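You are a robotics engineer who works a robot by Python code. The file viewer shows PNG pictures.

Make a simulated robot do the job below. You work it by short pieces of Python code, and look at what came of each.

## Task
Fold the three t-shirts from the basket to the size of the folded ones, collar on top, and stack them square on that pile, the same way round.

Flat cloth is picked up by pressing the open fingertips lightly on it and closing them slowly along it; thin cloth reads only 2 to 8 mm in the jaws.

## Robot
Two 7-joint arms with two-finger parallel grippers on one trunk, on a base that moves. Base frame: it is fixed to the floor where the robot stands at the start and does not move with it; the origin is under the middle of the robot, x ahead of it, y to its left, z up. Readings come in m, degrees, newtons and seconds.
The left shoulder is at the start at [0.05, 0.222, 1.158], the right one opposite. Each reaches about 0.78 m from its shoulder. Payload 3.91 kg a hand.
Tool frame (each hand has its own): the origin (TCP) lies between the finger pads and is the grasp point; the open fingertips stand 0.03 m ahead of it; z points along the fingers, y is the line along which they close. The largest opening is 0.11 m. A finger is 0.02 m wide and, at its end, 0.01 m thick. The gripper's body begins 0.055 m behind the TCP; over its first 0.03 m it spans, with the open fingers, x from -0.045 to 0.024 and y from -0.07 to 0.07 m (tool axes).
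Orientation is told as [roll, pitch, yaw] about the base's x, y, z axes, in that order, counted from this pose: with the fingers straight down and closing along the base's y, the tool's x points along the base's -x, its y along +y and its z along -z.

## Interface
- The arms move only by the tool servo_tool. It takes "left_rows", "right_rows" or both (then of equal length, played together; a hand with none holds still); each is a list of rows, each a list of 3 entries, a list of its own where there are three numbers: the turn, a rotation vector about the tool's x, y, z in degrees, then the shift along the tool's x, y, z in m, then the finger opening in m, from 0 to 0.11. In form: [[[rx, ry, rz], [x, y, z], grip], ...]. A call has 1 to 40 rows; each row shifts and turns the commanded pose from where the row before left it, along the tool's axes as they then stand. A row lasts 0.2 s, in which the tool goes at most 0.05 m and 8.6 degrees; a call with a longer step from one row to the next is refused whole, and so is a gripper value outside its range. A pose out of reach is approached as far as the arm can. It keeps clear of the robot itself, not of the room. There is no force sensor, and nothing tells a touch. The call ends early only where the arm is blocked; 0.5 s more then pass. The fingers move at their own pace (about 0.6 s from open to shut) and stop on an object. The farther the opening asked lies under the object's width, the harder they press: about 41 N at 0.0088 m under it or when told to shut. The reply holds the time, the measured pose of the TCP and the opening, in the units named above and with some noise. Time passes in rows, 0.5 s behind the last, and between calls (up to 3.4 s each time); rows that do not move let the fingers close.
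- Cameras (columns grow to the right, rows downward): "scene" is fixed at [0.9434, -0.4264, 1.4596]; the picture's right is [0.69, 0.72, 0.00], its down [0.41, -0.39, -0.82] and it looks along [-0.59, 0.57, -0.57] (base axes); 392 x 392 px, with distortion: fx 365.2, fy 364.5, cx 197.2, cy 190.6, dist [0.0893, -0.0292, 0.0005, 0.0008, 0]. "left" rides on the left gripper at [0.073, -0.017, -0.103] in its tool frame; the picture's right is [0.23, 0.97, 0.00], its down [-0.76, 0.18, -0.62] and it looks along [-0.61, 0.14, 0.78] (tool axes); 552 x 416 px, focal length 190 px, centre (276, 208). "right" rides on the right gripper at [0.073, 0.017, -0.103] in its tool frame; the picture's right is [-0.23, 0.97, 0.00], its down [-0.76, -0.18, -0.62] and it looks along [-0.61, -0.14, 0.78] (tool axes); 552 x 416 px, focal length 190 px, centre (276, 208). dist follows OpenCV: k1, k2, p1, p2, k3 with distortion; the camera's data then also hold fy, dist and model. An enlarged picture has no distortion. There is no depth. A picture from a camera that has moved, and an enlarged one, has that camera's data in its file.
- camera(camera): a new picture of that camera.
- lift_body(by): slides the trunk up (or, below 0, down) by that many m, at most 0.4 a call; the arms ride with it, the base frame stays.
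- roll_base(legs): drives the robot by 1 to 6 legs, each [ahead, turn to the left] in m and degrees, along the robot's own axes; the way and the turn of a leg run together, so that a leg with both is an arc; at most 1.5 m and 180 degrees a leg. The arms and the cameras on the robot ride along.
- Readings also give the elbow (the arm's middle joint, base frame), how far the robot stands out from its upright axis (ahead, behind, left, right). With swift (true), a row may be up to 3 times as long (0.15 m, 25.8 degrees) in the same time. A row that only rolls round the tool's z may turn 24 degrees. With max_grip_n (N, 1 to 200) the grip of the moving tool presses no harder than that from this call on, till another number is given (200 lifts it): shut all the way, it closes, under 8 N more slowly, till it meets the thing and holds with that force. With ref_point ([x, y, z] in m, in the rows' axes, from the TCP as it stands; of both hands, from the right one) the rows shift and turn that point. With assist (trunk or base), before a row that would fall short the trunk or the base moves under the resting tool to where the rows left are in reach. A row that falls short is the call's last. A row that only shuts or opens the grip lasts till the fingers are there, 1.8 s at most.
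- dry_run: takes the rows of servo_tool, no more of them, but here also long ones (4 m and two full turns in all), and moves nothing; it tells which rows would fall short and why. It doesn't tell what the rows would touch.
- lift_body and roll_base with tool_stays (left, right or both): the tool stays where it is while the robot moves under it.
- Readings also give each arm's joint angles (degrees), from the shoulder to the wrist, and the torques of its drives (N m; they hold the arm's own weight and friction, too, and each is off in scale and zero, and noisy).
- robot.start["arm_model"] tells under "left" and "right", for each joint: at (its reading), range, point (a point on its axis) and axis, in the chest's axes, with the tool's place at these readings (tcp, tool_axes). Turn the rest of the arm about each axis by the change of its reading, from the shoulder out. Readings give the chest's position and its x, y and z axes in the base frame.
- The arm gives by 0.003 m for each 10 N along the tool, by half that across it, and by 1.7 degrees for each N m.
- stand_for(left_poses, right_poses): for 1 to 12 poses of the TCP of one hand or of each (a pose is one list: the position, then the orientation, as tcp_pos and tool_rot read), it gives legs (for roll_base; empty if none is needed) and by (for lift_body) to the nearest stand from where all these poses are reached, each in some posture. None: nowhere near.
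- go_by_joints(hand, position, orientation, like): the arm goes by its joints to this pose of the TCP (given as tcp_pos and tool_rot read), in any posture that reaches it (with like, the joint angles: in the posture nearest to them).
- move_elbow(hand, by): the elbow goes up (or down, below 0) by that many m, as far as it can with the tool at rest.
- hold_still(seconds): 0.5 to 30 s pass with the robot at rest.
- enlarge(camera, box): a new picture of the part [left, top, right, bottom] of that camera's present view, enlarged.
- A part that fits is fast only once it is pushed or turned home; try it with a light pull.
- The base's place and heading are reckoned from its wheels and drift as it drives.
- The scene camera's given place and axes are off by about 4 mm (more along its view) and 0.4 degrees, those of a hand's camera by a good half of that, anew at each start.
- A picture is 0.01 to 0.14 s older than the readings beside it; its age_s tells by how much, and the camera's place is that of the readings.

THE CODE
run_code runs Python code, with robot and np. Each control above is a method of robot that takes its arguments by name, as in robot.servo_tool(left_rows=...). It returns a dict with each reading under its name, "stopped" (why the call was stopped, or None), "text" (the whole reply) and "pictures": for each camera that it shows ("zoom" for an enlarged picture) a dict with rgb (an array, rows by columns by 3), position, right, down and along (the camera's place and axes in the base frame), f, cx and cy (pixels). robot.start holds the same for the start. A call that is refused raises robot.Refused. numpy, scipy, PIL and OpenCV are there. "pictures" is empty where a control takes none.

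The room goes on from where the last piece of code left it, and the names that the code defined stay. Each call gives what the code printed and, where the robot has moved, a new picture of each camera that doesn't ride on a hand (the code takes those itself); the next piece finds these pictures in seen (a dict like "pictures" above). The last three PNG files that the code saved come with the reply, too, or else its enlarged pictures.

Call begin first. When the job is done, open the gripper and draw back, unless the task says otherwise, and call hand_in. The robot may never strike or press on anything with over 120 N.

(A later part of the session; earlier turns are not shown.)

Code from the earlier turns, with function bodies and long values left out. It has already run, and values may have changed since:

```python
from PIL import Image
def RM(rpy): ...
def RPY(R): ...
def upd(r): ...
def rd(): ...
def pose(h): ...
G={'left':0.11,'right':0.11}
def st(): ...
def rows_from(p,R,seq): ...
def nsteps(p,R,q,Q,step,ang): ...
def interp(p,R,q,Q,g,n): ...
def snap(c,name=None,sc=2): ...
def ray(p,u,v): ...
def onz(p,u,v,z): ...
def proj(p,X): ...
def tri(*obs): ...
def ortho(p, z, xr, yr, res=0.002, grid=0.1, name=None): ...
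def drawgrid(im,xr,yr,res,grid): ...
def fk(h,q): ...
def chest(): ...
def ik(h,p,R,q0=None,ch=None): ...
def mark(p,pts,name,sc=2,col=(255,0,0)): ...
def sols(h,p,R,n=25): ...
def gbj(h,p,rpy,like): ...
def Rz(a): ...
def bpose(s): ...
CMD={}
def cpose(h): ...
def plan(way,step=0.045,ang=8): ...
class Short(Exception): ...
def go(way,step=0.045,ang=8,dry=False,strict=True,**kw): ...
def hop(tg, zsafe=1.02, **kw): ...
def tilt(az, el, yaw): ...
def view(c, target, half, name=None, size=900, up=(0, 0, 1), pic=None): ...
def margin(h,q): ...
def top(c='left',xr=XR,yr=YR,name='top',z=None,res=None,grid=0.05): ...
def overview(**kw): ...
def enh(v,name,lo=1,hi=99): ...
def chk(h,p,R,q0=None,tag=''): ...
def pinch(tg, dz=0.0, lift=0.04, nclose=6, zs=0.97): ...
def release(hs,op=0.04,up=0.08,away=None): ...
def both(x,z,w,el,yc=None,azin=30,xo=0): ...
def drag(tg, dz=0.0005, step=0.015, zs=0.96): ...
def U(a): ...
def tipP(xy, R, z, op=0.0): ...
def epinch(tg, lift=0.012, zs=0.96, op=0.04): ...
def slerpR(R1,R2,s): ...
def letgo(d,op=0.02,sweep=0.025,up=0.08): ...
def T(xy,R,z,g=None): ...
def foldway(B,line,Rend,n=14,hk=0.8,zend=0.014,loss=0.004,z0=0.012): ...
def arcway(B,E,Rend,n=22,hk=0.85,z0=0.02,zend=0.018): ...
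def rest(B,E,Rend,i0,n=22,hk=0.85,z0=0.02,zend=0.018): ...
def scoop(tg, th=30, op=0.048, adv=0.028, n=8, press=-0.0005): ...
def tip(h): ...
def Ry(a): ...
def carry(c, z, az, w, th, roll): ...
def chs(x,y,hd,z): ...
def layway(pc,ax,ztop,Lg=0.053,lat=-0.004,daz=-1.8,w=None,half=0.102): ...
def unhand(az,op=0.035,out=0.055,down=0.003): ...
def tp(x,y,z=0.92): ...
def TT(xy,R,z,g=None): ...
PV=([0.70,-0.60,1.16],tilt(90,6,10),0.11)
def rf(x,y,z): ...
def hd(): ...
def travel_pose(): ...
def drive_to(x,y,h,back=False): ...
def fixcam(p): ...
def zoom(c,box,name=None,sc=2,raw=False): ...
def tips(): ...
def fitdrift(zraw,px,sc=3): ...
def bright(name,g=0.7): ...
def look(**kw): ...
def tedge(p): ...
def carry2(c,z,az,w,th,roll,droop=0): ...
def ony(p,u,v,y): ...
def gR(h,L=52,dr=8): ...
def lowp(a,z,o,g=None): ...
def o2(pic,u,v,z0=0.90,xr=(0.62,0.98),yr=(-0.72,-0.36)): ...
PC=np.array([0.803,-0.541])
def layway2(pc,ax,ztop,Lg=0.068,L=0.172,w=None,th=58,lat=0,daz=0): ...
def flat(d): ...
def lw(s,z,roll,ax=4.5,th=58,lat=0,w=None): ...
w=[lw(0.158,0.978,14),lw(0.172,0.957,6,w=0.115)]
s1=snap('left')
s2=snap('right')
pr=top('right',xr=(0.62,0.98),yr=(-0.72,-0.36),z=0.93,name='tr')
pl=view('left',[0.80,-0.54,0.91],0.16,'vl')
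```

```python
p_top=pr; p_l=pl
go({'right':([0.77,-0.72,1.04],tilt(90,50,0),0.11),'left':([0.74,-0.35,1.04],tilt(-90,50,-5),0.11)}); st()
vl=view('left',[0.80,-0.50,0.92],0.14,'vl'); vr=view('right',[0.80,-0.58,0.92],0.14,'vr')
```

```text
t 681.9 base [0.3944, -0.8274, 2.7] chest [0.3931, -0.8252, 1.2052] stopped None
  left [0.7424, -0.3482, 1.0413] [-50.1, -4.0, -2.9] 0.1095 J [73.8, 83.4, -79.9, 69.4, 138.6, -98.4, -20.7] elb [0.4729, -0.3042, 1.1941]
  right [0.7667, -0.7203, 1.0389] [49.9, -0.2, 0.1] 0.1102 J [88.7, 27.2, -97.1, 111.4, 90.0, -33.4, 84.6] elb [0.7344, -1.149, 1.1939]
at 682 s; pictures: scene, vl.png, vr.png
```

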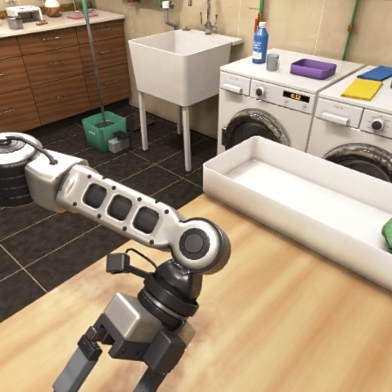

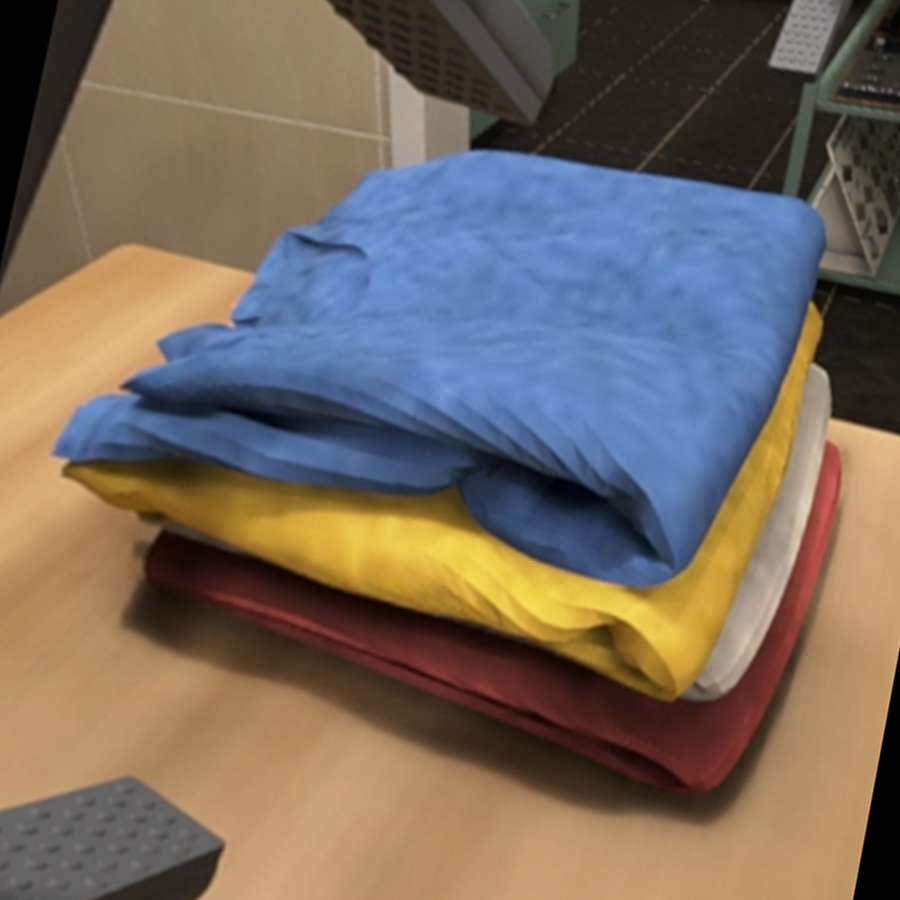

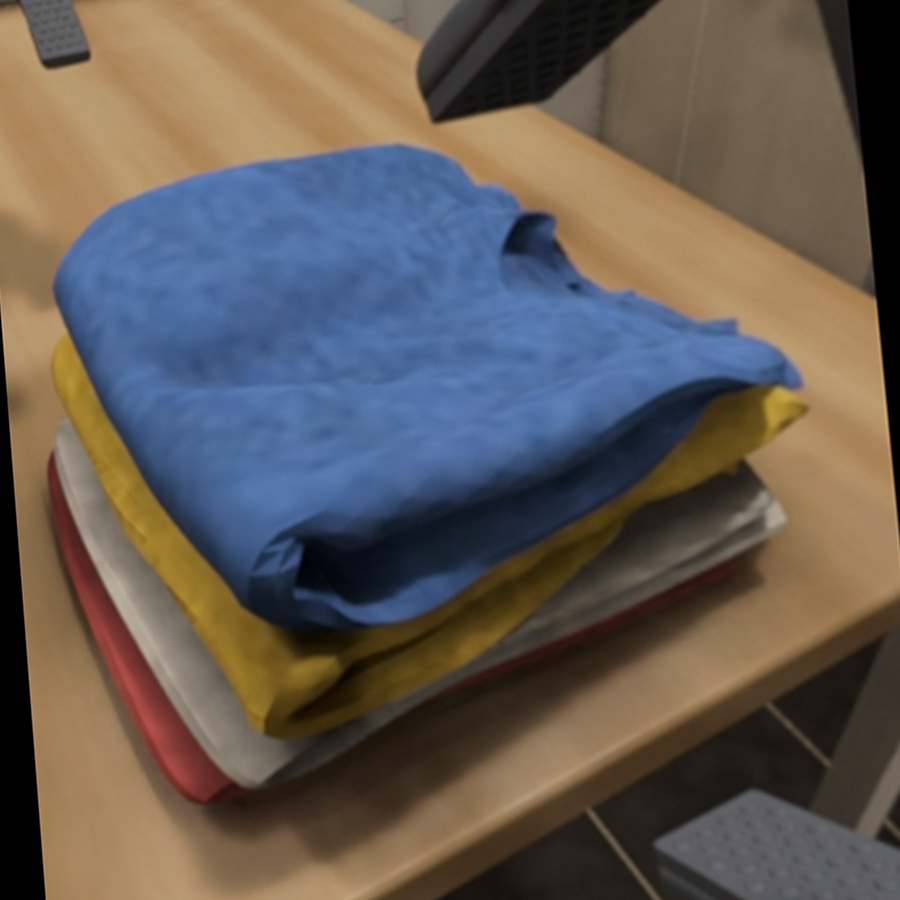

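```python
t=lambda u,v:o2(p_top,u,v,0.93)
print('collar L',tri(t(345,212),(vl,162,342),(vr,552,217)))
print('hem FL',tri(t(208,243),(vl,55,452)))
print('hem FR',tri(t(715,182),(vr,798,382)))
print('NL',tri(t(275,738),(vl,672,565)))
print('NR',tri(t(788,685),(vr,262,590)))
print('collar R',tri(t(635,160),(vl,292,232),(vr,736,322)))
for n,(u,v) in dict(top1=(420,415),top2=(600,470),top3=(240,380),kink=(470,480),yel=(380,495),red=(690,790)).items(): print(n,ony(vl,u,v,-0.452).round(3))
for n,(u,v) in dict(top1=(480,470),top2=(330,520),top3=(680,385),low=(400,622)).items(): print(n,ony(vr,u,v,-0.632).round(3))
print('red NL',tri(t(338,835),(vl,700,790)),'white NR',tri(t(786,765),(vr,255,785)),'red FL',onz(vl,148,570,0.868),'white FR',onz(vr,785,520,0.884))
```

```text
collar L (array([ 0.8987, -0.4849,  0.9355]), [1.3, 4.8, 4.6])
hem FL (array([ 0.8967, -0.4323,  0.9252]), [0.2, 1.1])
hem FR (array([ 0.9065, -0.6169,  0.9373]), [1.2, 4.1])
NL (array([ 0.7128, -0.4635,  0.9406]), [1.8, 5.5])
NR (array([ 0.7248, -0.6407,  0.9562]), [0.0, 0.1])
collar R (array([ 0.9171, -0.5821,  0.9338]), [6.1, 9.3, 16.4])
top1 [ 0.778 -0.452  0.969]
top2 [ 0.731 -0.452  0.971]
top3 [ 0.836 -0.452  0.96 ]
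kink [ 0.764 -0.452  0.955]
yel [ 0.792 -0.452  0.939]
red [ 0.696 -0.452  0.878]
top1 [ 0.784 -0.632  0.961]
top2 [ 0.745 -0.632  0.961]
top3 [ 0.843 -0.632  0.967]
low [ 0.761 -0.632  0.917]
red NL (array([ 0.6921, -0.4591,  0.8695]), [3.4, 10.2]) white NR (array([ 0.713 , -0.6468,  0.8955]), [0.1, 0.2]) red FL [ 0.8877 -0.4482  0.868 ] white FR [ 0.9069 -0.6261  0.884 ]
at 682 s; pictures: none, as the robot has not moved
```

```python
go({'left':([0.72,-0.33,1.08],tilt(-90,45,-5),0.11),'right':([0.76,-0.66,1.10],tilt(90,25,5),0.11)})
Rp=tilt(60,15,5)
w=[{'right':TT([0.745,-0.548],Rp,1.02,0.11)}]
go(w)
Rp=tilt(5,15,5)
go([{'right':TT([0.745,-0.548],Rp,0.985,0.11)},{'right':TT([0.745,-0.548],Rp,0.922,0.11),'step':0.008},{'right':(None,),'n':4}]); st()
v1=view('left',[0.80,-0.50,0.92],0.14,'v1')
go([{'right':TT([0.745,-0.548],Rp,1.03,0.11),'step':0.015}])
vl=view('left',[0.80,-0.50,0.92],0.14,'vl')
```

```text
short right 0.103 14 [0.7431, -0.562, 1.0527] [12.9, -8.3, 3.9] [98.1, -23.5, -92.0, 66.4, 90.9, -75.0, 88.6]
['t: 685.3', 'right hand out of reach, approached as far as the arm can: row 1 (row 1: joint 2 at its end (1 is at the shoulder); short by 0.021 m and 7.0 degrees)', "right joints allow a turn about the tool's z of: [80.0, -260.0]"]
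Traceback (most recent call last):
  File "code137", line 7, in <module>
    go([{'right':TT([0.745,-0.548],Rp,0.985,0.11)},{'right':TT([0.745,-0.548],Rp,0.922,0.11),'step':0.008},{'right':(None,),'n':4}]); st()
    ~~^^^^^^^^^^^^^^^^^^^^^^^^^^^^^^^^^^^^^^^^^^^^^^^^^^^^^^^^^^^^^^^^^^^^^^^^^^^^^^^^^^^^^^^^^^^^^^^^^^^^^^^^^^^^^^^^^^^^^^^^^^^^^^
  File "code22", line 45, in go
    if strict: raise Short()
               ^^^^^^^^^^^^^
Short
at 685 s; pictures: scene
```

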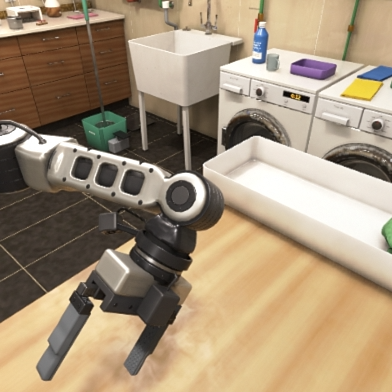

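```python
go({'right':([0.76,-0.74,1.07],tilt(90,45,0),0.11)})
Rp=tilt(5,15,5)
w=[{'left':TT([0.73,-0.42],tilt(-40,20,0),1.07,0.11)},{'left':TT([0.745,-0.548],Rp,1.0,0.11)},{'left':TT([0.745,-0.548],Rp,0.922,0.11),'step':0.008},{'left':(None,),'n':4}]
go(w,dry=True)
```

```text
every row is in reach (rows 23)
at 687 s; pictures: scene
```

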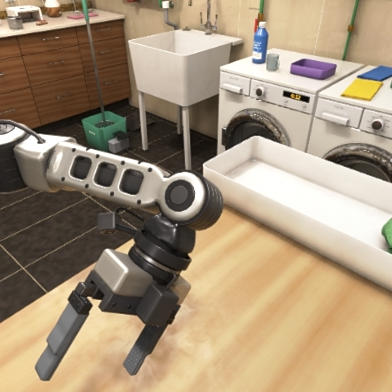

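```python
v0=view('right',[0.80,-0.58,0.92],0.14,'v0')
go(w); st()
v1=view('right',[0.80,-0.58,0.92],0.14,'v1')
go([{'left':TT([0.745,-0.548],Rp,1.02,0.11),'step':0.015},{'left':([0.72,-0.33,1.08],tilt(-90,45,-5),0.11)},{'left':([0.74,-0.35,1.04],tilt(-90,50,-5),0.11)}])
vl=view('left',[0.80,-0.50,0.92],0.14,'vl'); v2=view('right',[0.80,-0.58,0.92],0.14)
Image.fromarray(np.hstack([v0['rgb'],v2['rgb']])).save('v0.png')
```

```text
t 691.4 base [0.3944, -0.8274, 2.7] chest [0.3934, -0.8242, 1.2071] stopped None
  left [0.7384, -0.548, 0.9539] [0.4, -15.2, 4.7] 0.1095 J [65.9, 72.2, -80.4, 133.3, 61.6, -78.9, 65.1] elb [0.5222, -0.3191, 1.165]
  right [0.7596, -0.7372, 1.0699] [45.0, -0.1, 0.1] 0.1102 J [82.6, 28.7, -82.6, 114.6, 87.4, -51.2, 87.2] elb [0.7279, -1.1581, 1.1756]
at 695 s; pictures: scene, v1.png, vl.png, v0.png
```

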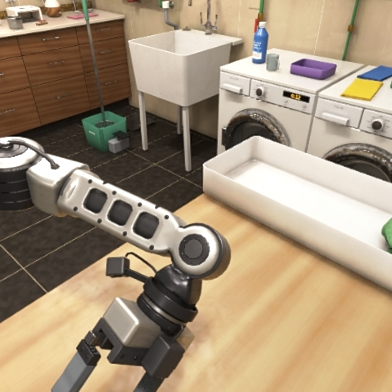

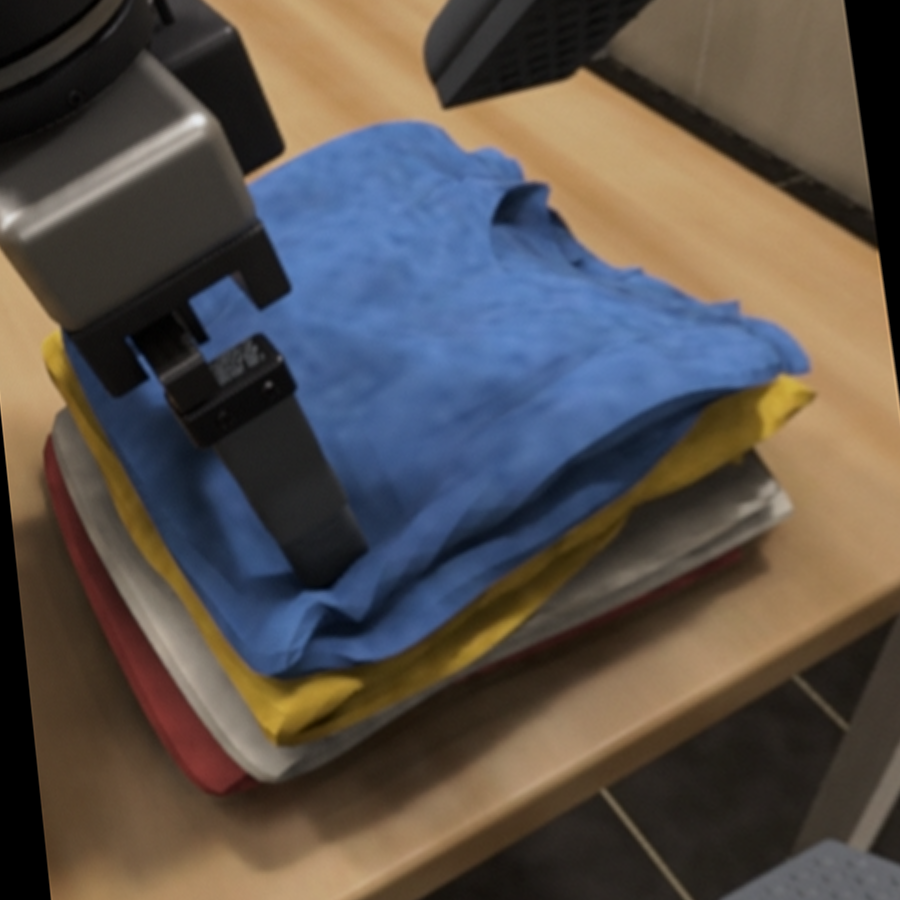

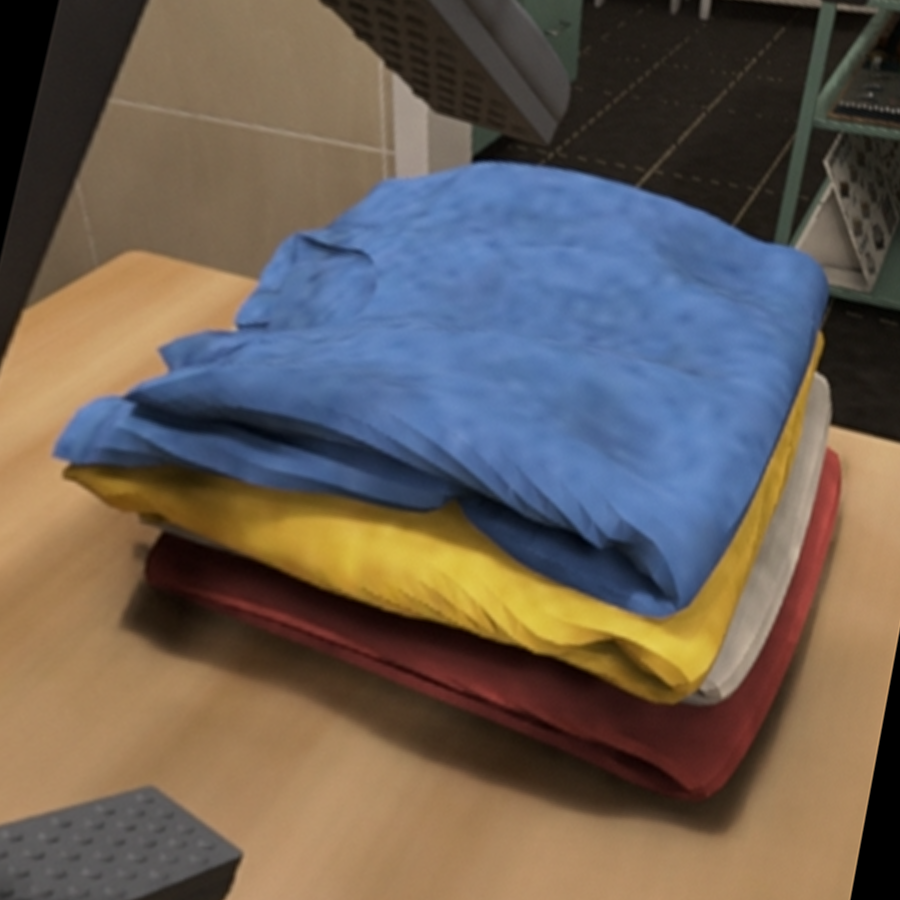

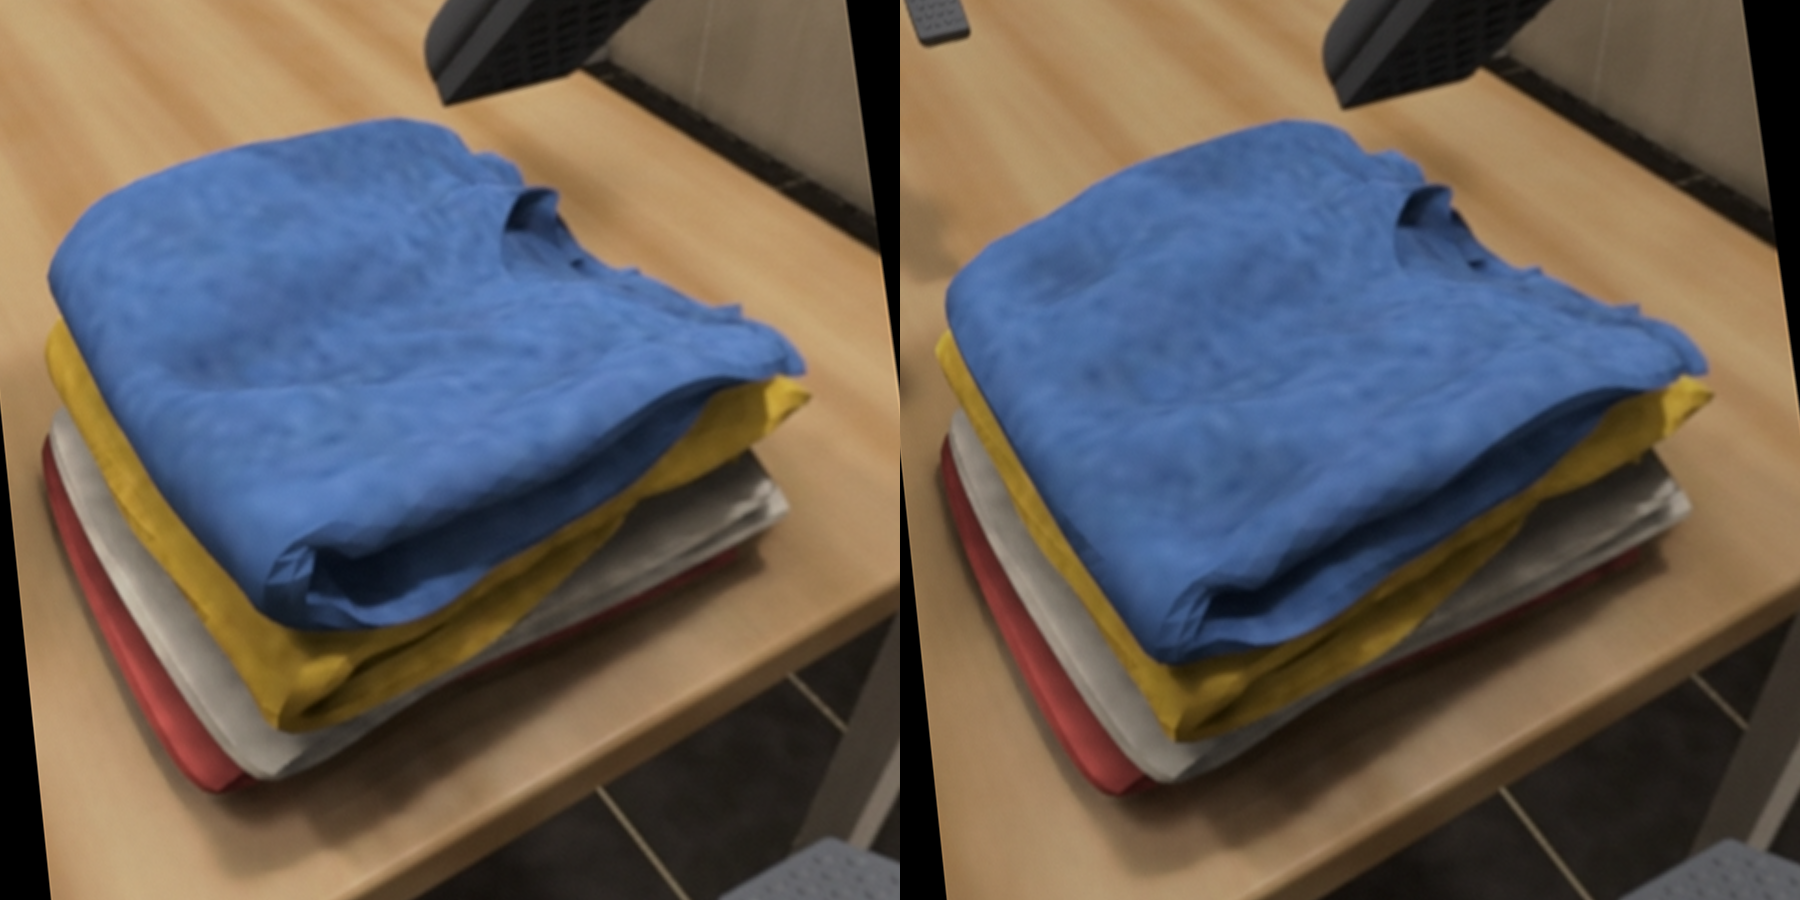

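```python
def pat(h,pts,z,R,zup=0.985,op=0.11):
    w=[]
    for s,lat in pts:
        c=np.array([*PC,0])+U(4.5)*s+U(94.5)*lat
        w+=[{h:TT(c,R,zup,op),'step':0.03},{h:TT(c,R,z+0.02,op),'step':0.02},{h:TT(c,R,z,op),'step':0.008},{h:(None,),'n':2},{h:TT(c,R,zup,op),'step':0.025}]
    return w
go({'right':([0.75,-0.77,1.08],tilt(90,45,0),0.11)})
Rp=tilt(5,15,5)
w=[{'left':TT([0.74,-0.42],tilt(-40,20,0),1.07,0.11)},{'left':TT([0.78,-0.53],Rp,1.01,0.11)}]+pat('left',[(-0.022,0.012),(0.025,0.012),(0.02,-0.01),(-0.03,-0.012),(-0.075,-0.012),(-0.075,0.010)],0.920,Rp)
go(w[:12],dry=True)
go(w); 
go([{'left':([0.72,-0.33,1.08],tilt(-90,45,-5),0.11)},{'left':([0.74,-0.35,1.04],tilt(-90,50,-5),0.11),'right':([0.77,-0.72,1.04],tilt(90,50,0),0.11)}])
vl=view('left',[0.80,-0.50,0.92],0.14,'vl'); vr=view('right',[0.80,-0.58,0.92],0.14,'vr')
```

```text
every row is in reach (rows 34)
at 716 s; pictures: scene, vl.png, vr.png
```

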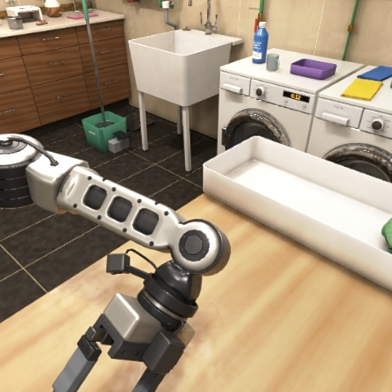

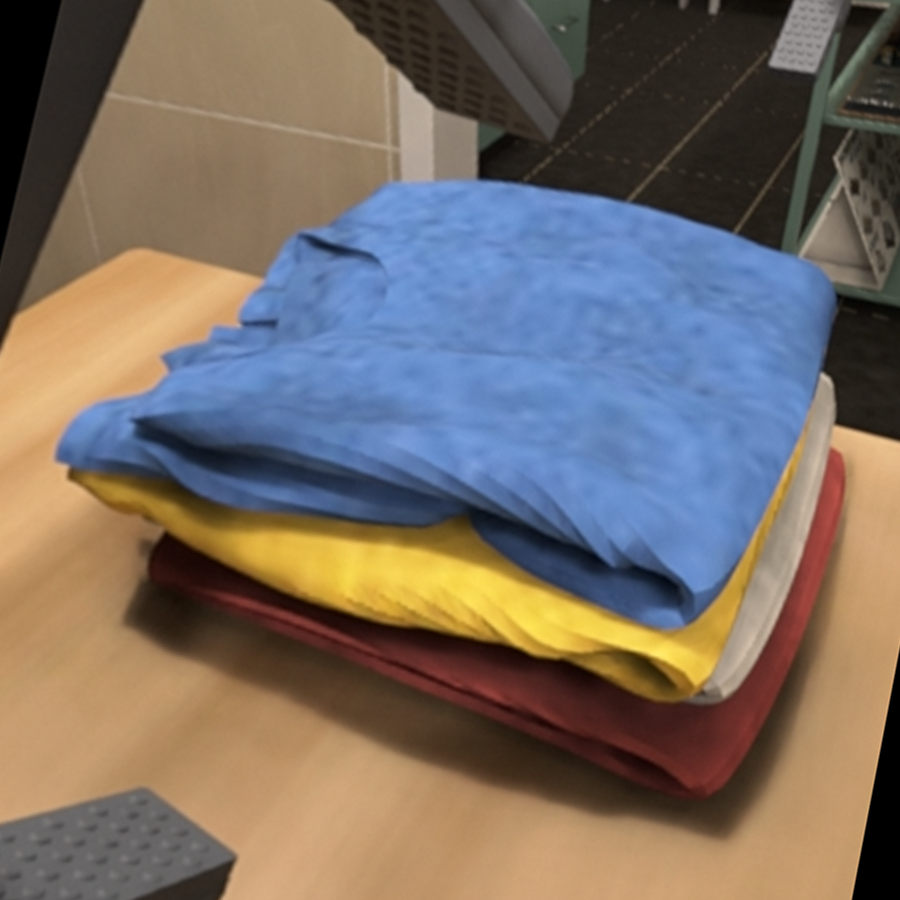

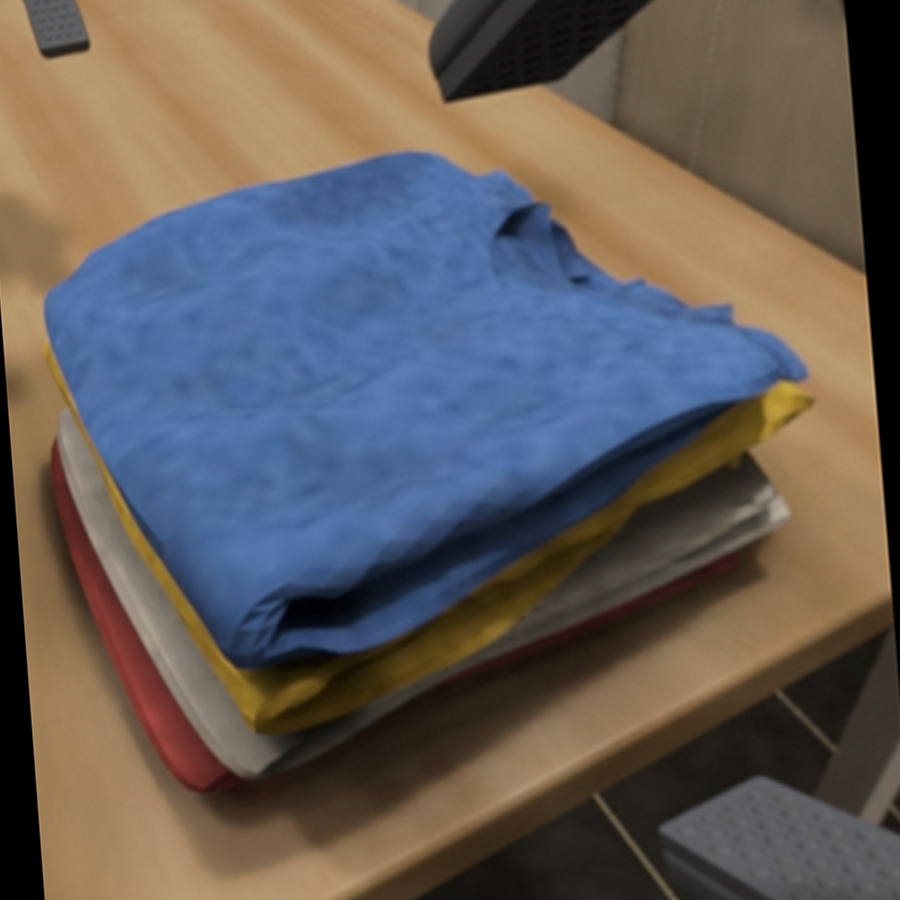

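```python
go({'left':([0.68,-0.34,1.12],tilt(-90,25,-30),0.11),'right':([0.76,-0.68,1.13],tilt(90,25,10),0.11)})
go({'right':PV})
pr=top('right',xr=(0.62,0.98),yr=(-0.72,-0.36),z=0.935,name='tr')
for n,(u,v) in dict(top1=(420,455),top2=(600,520),top3=(240,410)).items(): print(n,ony(vl,u,v,-0.450).round(3))
for n,(u,v) in dict(top1=(480,490),top2=(320,580),top3=(680,400)).items(): print(n,ony(vr,u,v,-0.634).round(3))
r=upd(robot.lift_body(by=0.03)); CMD.clear()
travel_pose(); st()
```

```text
top1 [ 0.779 -0.45   0.958]
top2 [ 0.73  -0.45   0.958]
top3 [ 0.838 -0.45   0.95 ]
top1 [ 0.782 -0.634  0.954]
top2 [ 0.739 -0.634  0.942]
top3 [ 0.841 -0.634  0.962]
t 722.9 base [0.3944, -0.8274, 2.7] chest [0.3946, -0.8241, 1.2429] stopped None
  left [0.7847, -0.5875, 1.1488] [0.5, 0.1, -7.2] 0.1095 J [92.2, 52.4, -73.7, 111.0, 97.7, -106.6, 49.9] elb [0.6197, -0.3668, 1.2548]
  right [0.8207, -0.9541, 1.1492] [0.0, 0.0, 17.8] 0.1102 J [101.7, 40.6, -86.1, 104.9, 101.7, -98.6, 50.3] elb [0.6938, -1.2146, 1.2957]
at 723 s; pictures: scene, tr.png
```

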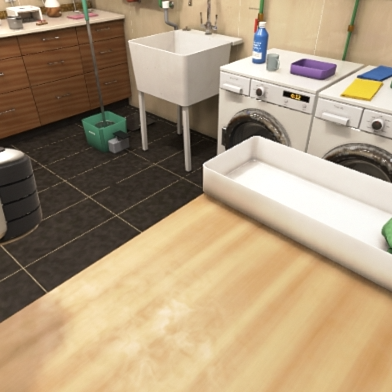

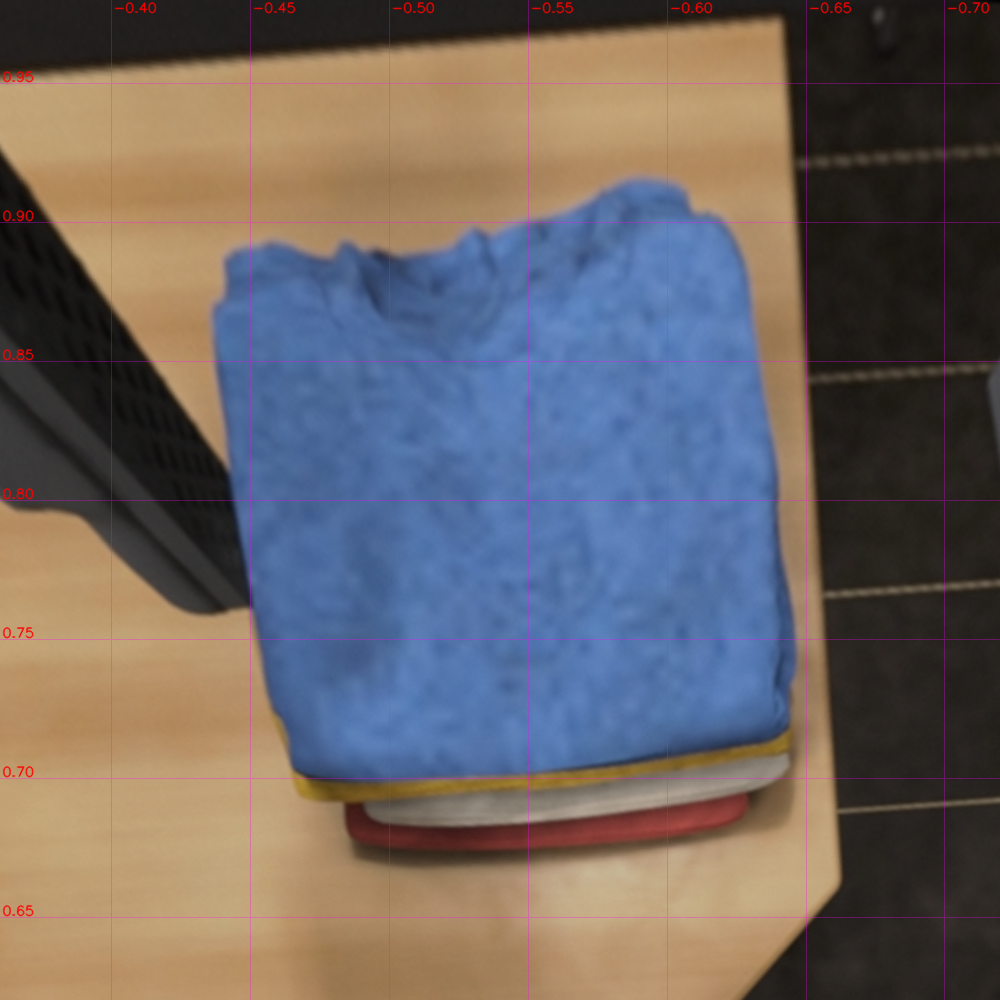

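```python
r=upd(robot.roll_base(legs=[[-0.145,0]])); CMD.clear(); print(r['stopped'])
drive_to(0.0,-0.125,3.5,back=True)
r=upd(robot.roll_base(legs=[[0.10,0]])); CMD.clear(); print(r['stopped'])
go({'left':([0.56,0.04,1.02],[0,0,-20],0.11),'right':([0.56,-0.28,1.02],[0,0,20],0.11)}); st()
zs=zoom('scene',[0,0,392,392],raw=True)
mark(fixcam(zs),tips(),'m',sc=3); print(zs['rgb'].shape,[ ((proj(fixcam(zs),t)+0.5)*3-0.5).round() for t in tips()])
```

```text
None
None
t 738.2 base [0.0942, -0.1303, 2.3] chest [0.0928, -0.1303, 1.2408] stopped None
  left [0.5572, 0.0407, 1.021] [0.1, -0.1, -20.2] 0.1095 J [83.3, 36.8, -86.2, 94.4, 84.4, -90.1, 35.0] elb [0.3761, 0.2651, 1.2093]
  right [0.559, -0.2808, 1.0216] [0.2, 0.0, 20.0] 0.1102 J [88.4, 40.7, -93.2, 98.1, 88.3, -85.8, 39.8] elb [0.3972, -0.518, 1.2311]
(392, 392, 3) [array([743., 603.]), array([592., 645.]), array([328., 807.]), array([181., 970.])]
at 738 s; pictures: scene, m.png
```

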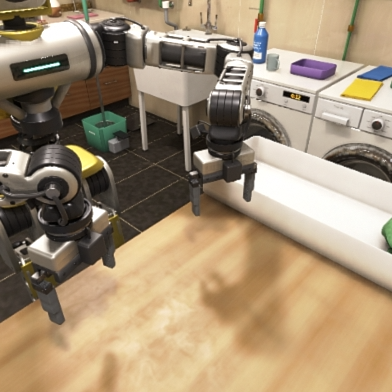

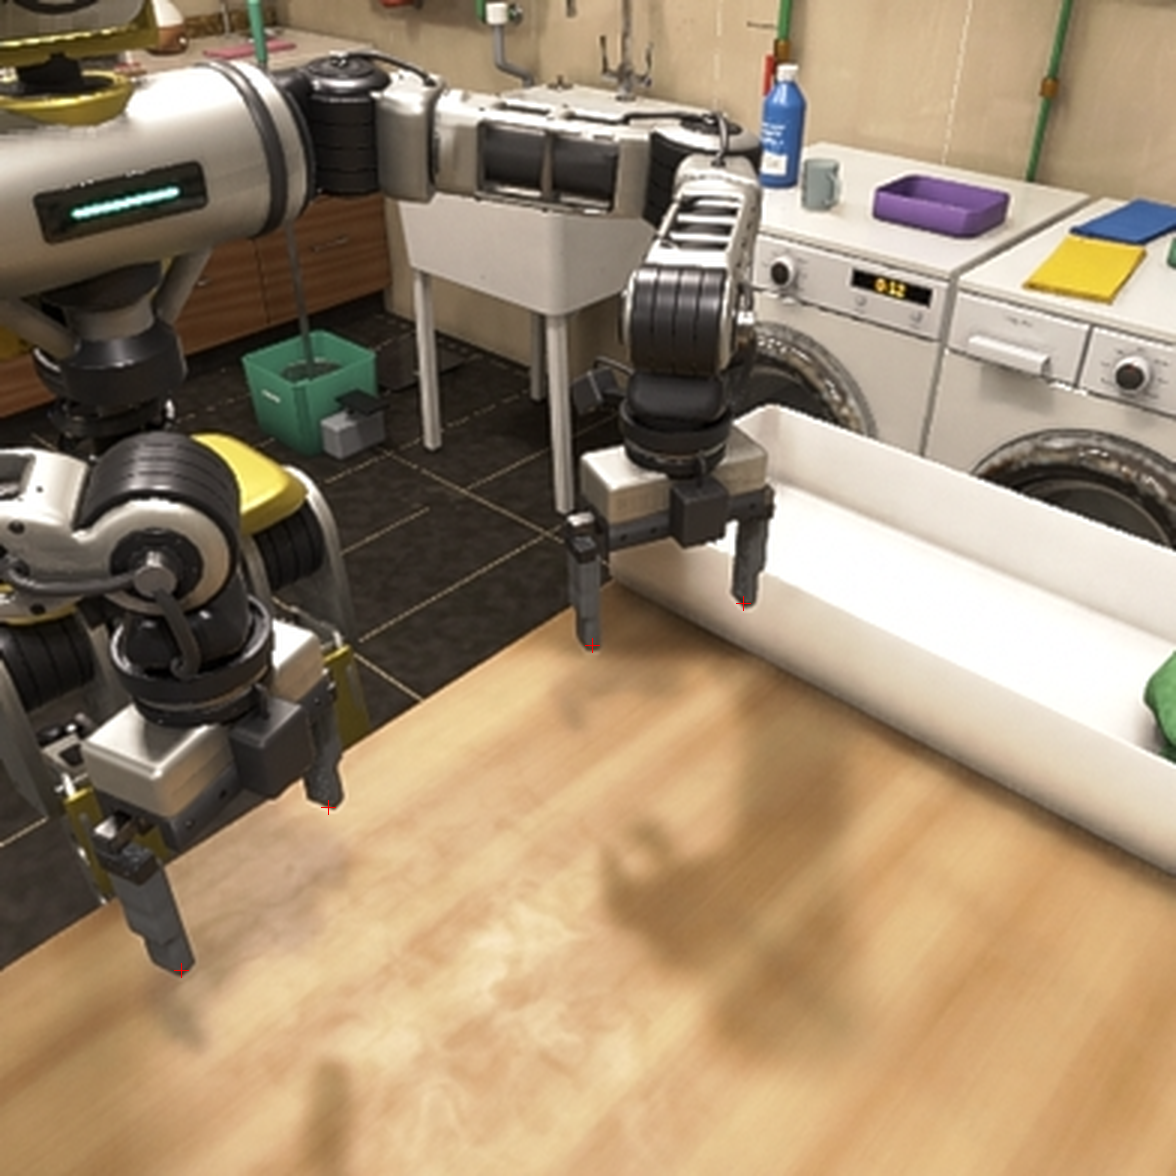

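```python
fitdrift(zs,[(745,598),(590,647),(327,802),(177,968)])
go({'left':([0.50,0.10,1.16],[0,0,-10],0.11),'right':([0.46,-0.45,1.12],[0,0,30],0.11)})
r=upd(robot.roll_base(legs=[[0,8],[0.10,0],[0,-2]])); CMD.clear(); print(r['stopped'])
r=upd(robot.lift_body(by=-0.045)); CMD.clear()
w=[{'left':([0.74,0.30,1.14],tilt(10,15,0),0.11)}]
go(w,dry=True); go(w); st()
pl=top('left',xr=(0.70,1.04),yr=(0.17,0.51),z=0.895,name='tl')
```

```text
theta -0.3050496044233502 t [0.023  0.0014 0.    ] res [[ 0.0011 -0.0045]
 [-0.0023  0.0036]
 [ 0.0015 -0.0008]
 [-0.0003  0.0017]] shift at work [ 0.0223 -0.0018  0.    ]
None
every row is in reach (rows 5)
t 745.2 base [0.1906, -0.1167, 8.3] chest [0.1908, -0.1141, 1.1972] stopped None
  left [0.7384, 0.2987, 1.1419] [2.7, -14.7, -0.2] 0.1095 J [99.7, 40.2, -80.7, 59.2, 83.1, -93.2, 10.1] elb [0.4157, 0.3243, 1.2386]
  right [0.5886, -0.3913, 1.0733] [-0.2, 0.3, 36.0] 0.1102 J [98.7, 77.6, -85.8, 119.5, 97.8, -100.3, 14.9] elb [0.3948, -0.5999, 1.2115]
at 745 s; pictures: scene, tl.png
```

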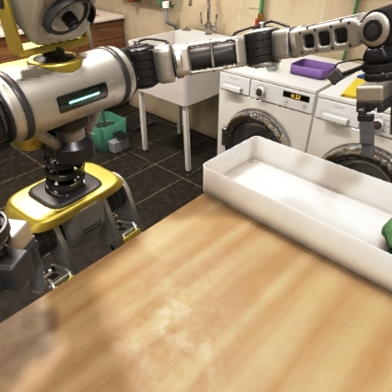

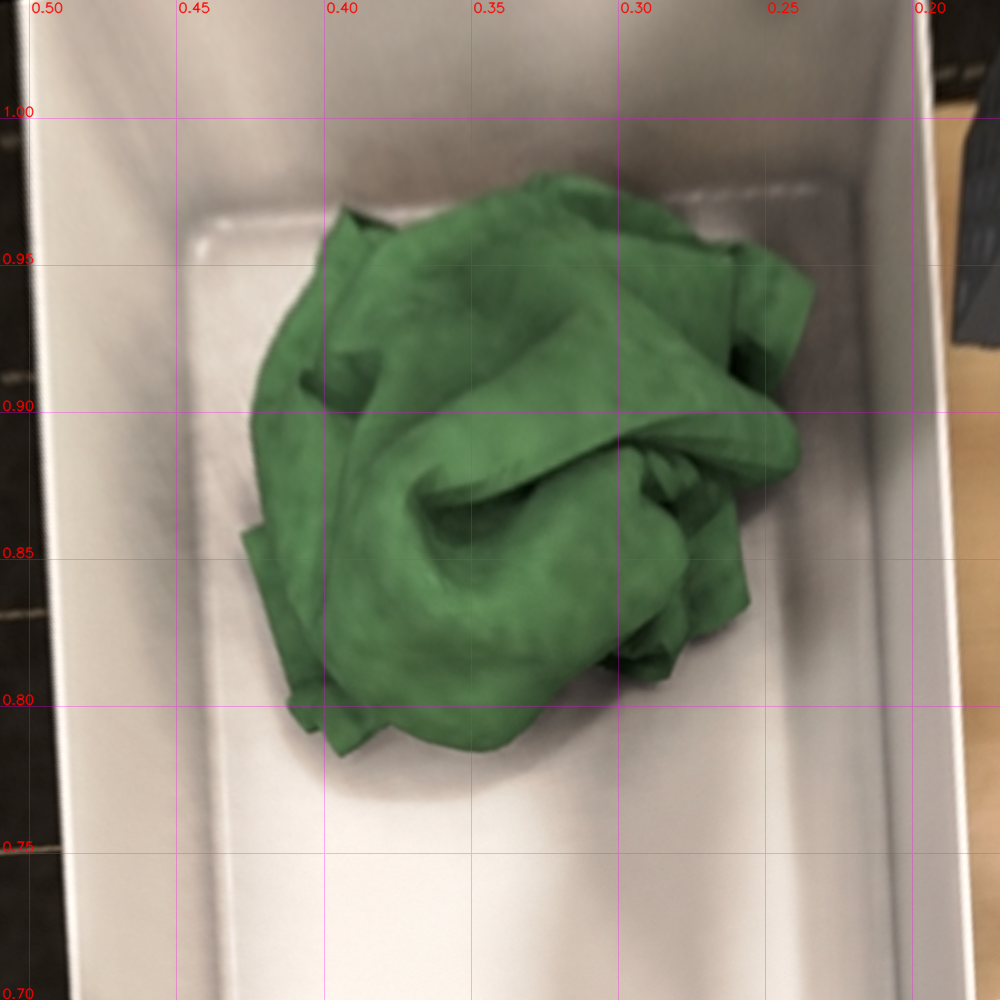

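```python
p_a=pl
go([{'left':([0.76,0.25,1.04],tilt(25,25,10),0.11)}])
v1=view('left',[0.87,0.32,0.885],0.125,'v1')
go([{'left':([0.75,0.38,1.05],tilt(-10,25,-15),0.11)}])
v2=view('left',[0.87,0.33,0.885],0.125,'v2'); st()
```

```text
t 747.5 base [0.1906, -0.1167, 8.3] chest [0.1912, -0.113, 1.1934] stopped None
  left [0.7487, 0.3783, 1.0518] [2.3, -25.0, -15.5] 0.1095 J [87.6, 48.8, -77.5, 53.9, 88.4, -73.3, -19.3] elb [0.3864, 0.3521, 1.1917]
  right [0.5885, -0.3914, 1.0734] [-0.2, 0.2, 35.9] 0.1102 J [99.1, 77.5, -85.5, 119.3, 98.2, -100.9, 15.0] elb [0.3953, -0.5964, 1.2088]
at 747 s; pictures: scene, v1.png, v2.png
```

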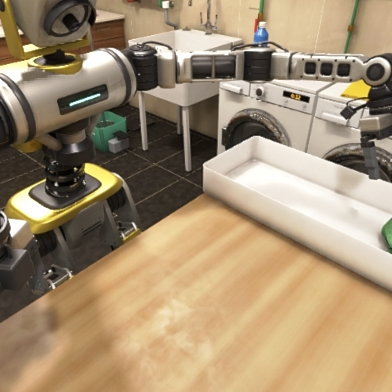

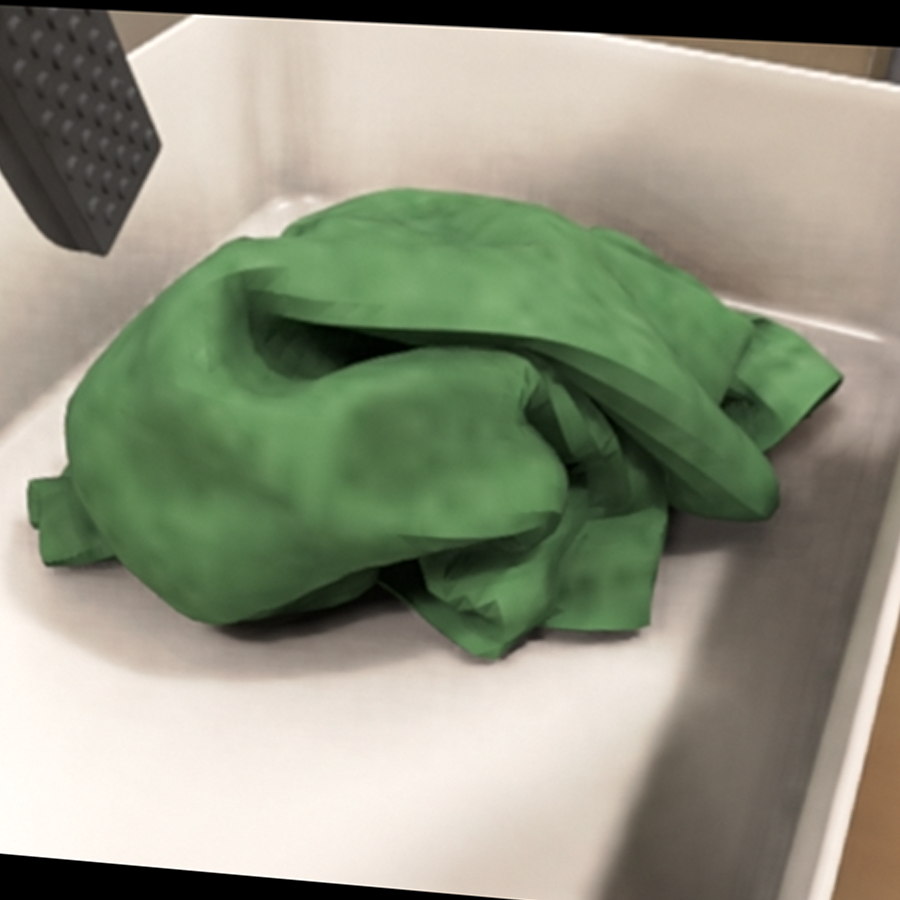

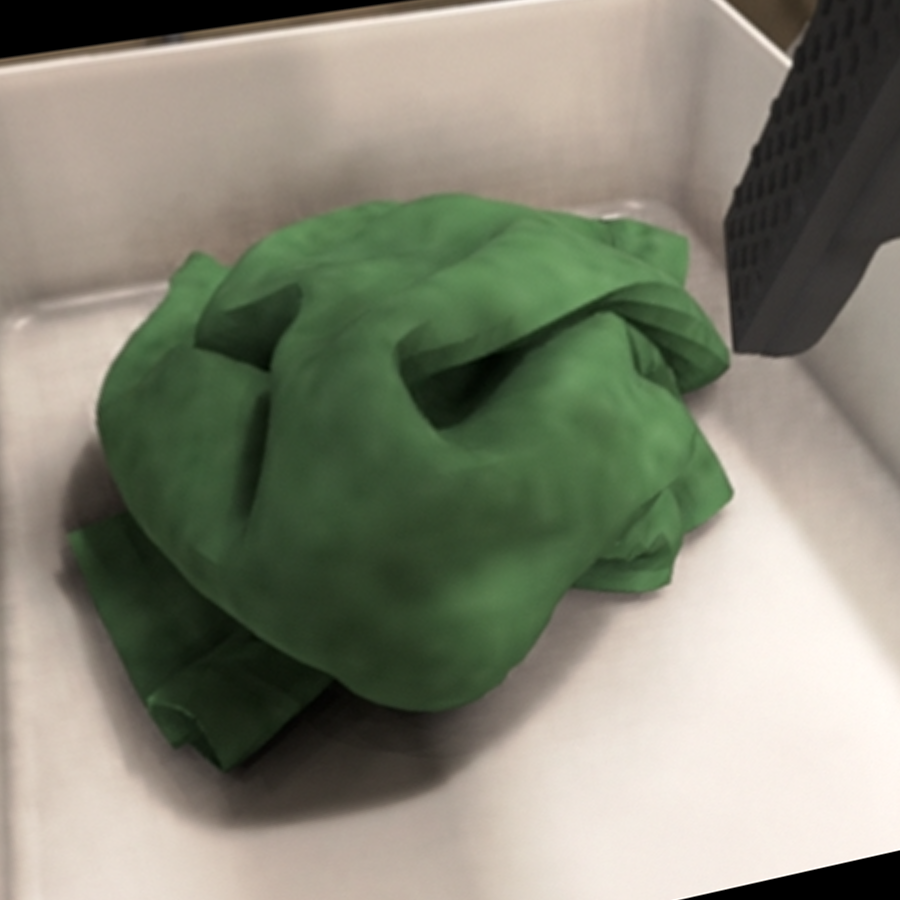

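```python
ta=lambda u,v:o2(p_a,u,v,0.895,xr=(0.70,1.04),yr=(0.17,0.51))
print('A near',tri(ta(340,755),(v1,45,563),(v2,228,768)))
print('A pleat',tri(ta(290,695),(v1,30,483),(v2,150,700)))
print('A far',tri(ta(243,537),(v2,70,535)))
print('B',tri(ta(749,602),(v1,648,625),(v2,732,493)),tri(ta(670,678),(v1,500,655),(v2,668,585)))
print('C',tri(ta(812,288),(v1,842,378),(v2,686,238)))
print('heap near',tri(ta(480,750),(v2,430,708)))
print('rim L',onz(*ta(58,600),0.949),onz(*ta(22,30),0.949),'rim R',onz(*ta(972,960),0.949),onz(*ta(925,30),0.949))
v3=view('left',[0.82,0.405,0.875],0.06,'v3'); v4=view('left',[0.84,0.28,0.88],0.06,'v4')
```

```text
A near (array([0.7921, 0.4021, 0.8727]), [1.1, 1.0, 3.3])
A pleat (array([0.8073, 0.4166, 0.8835]), [2.5, 5.5, 3.4])
A far (array([0.8683, 0.4348, 0.8784]), [0.2, 0.9])
B (array([0.8482, 0.2535, 0.8714]), [1.2, 1.3, 4.9]) (array([0.8221, 0.2826, 0.8699]), [0.4, 4.6, 5.6])
C (array([0.9422, 0.233 , 0.8931]), [1.3, 0.5, 4.4])
heap near (array([0.7968, 0.3525, 0.8702]), [1.0, 3.5])
rim L [0.8036 0.4552 0.949 ] [0.9652 0.4654 0.949 ] rim R [0.7015 0.1959 0.949 ] [0.9652 0.2093 0.949 ]
at 747 s; pictures: v3.png, v4.png
```

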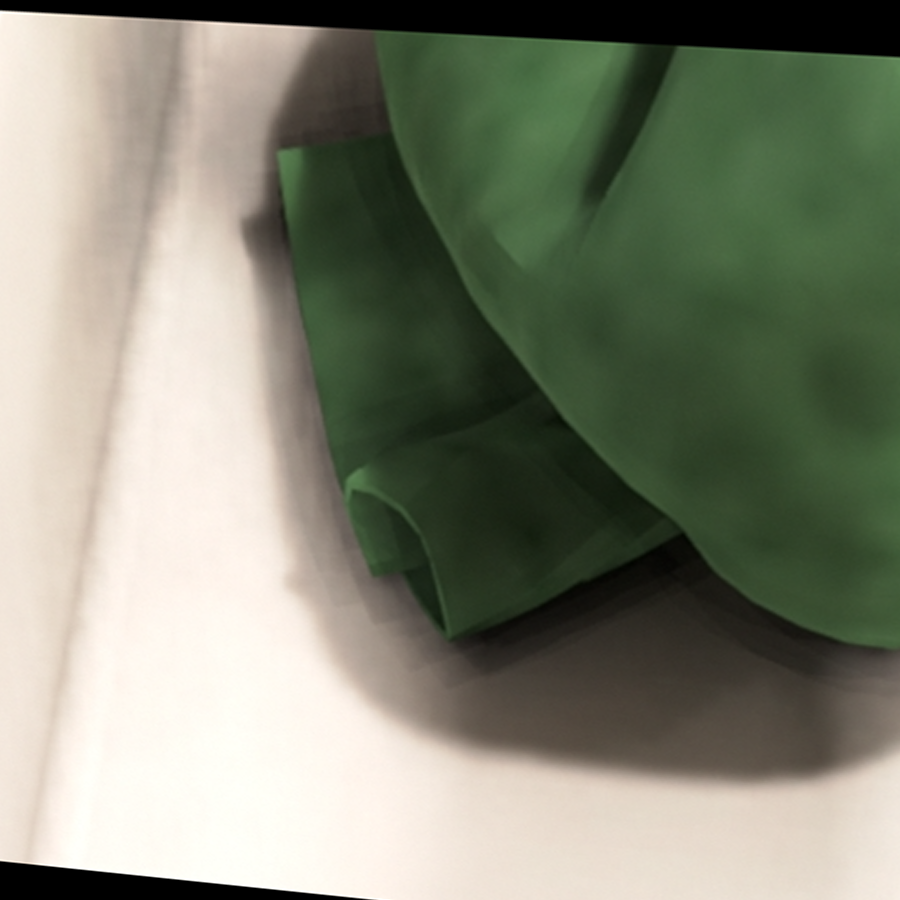

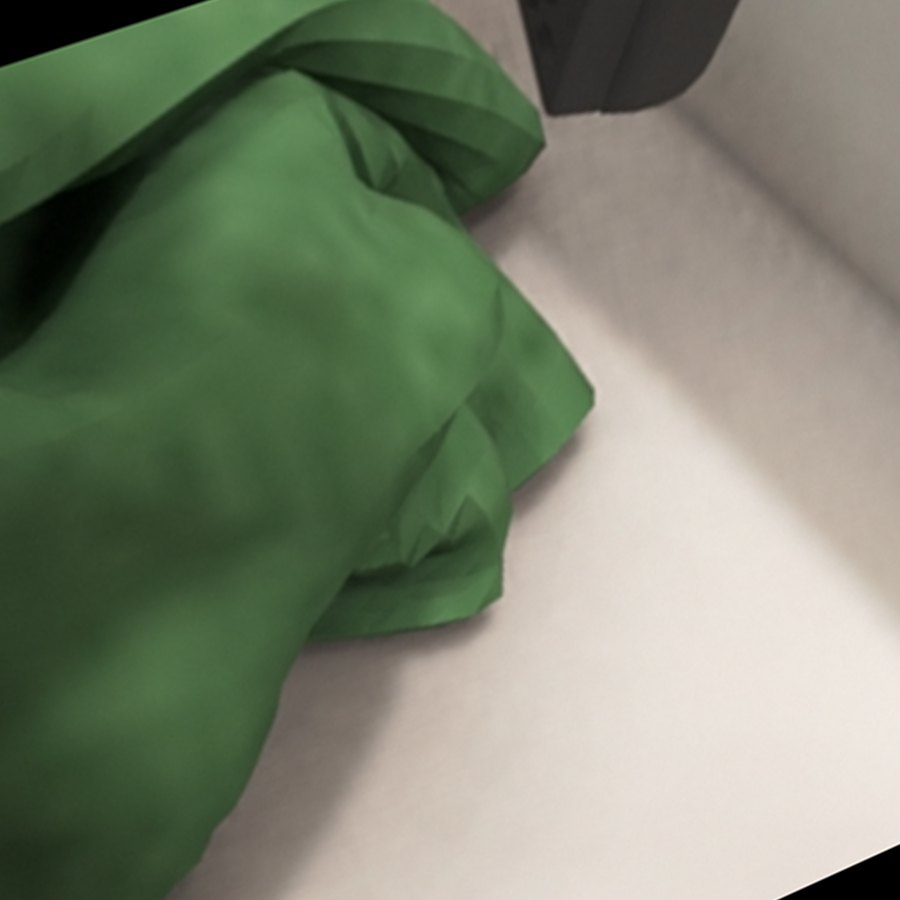

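```python
Rg=tilt(45,33,45)
w=[{'left':T([0.775,0.385],Rg,0.12,0.032)},{'left':T([0.785,0.408],Rg,0.05,0.032),'step':0.02},{'left':T([0.792,0.414],Rg,0.027,0.032),'step':0.01},{'left':T([0.802,0.405],Rg,0.024,0.032),'step':0.006}]
go(w,dry=True); go(w); st()
v3=view('left',[0.805,0.405,0.878],0.05,'v3')
```

```text
every row is in reach (rows 18)
t 751.4 base [0.1906, -0.1167, 8.3] chest [0.1912, -0.1124, 1.1896] stopped None
  left [0.7914, 0.3958, 0.9141] [0.4, -33.0, 44.6] 0.0317 J [77.1, 33.0, -88.5, 39.9, 60.2, -56.3, 54.2] elb [0.4408, 0.2952, 1.1317]
  right [0.5885, -0.3912, 1.0734] [-0.2, 0.2, 35.9] 0.1102 J [99.5, 77.4, -85.4, 119.1, 98.5, -101.3, 15.0] elb [0.3974, -0.5946, 1.2063]
at 751 s; pictures: scene, v3.png
```

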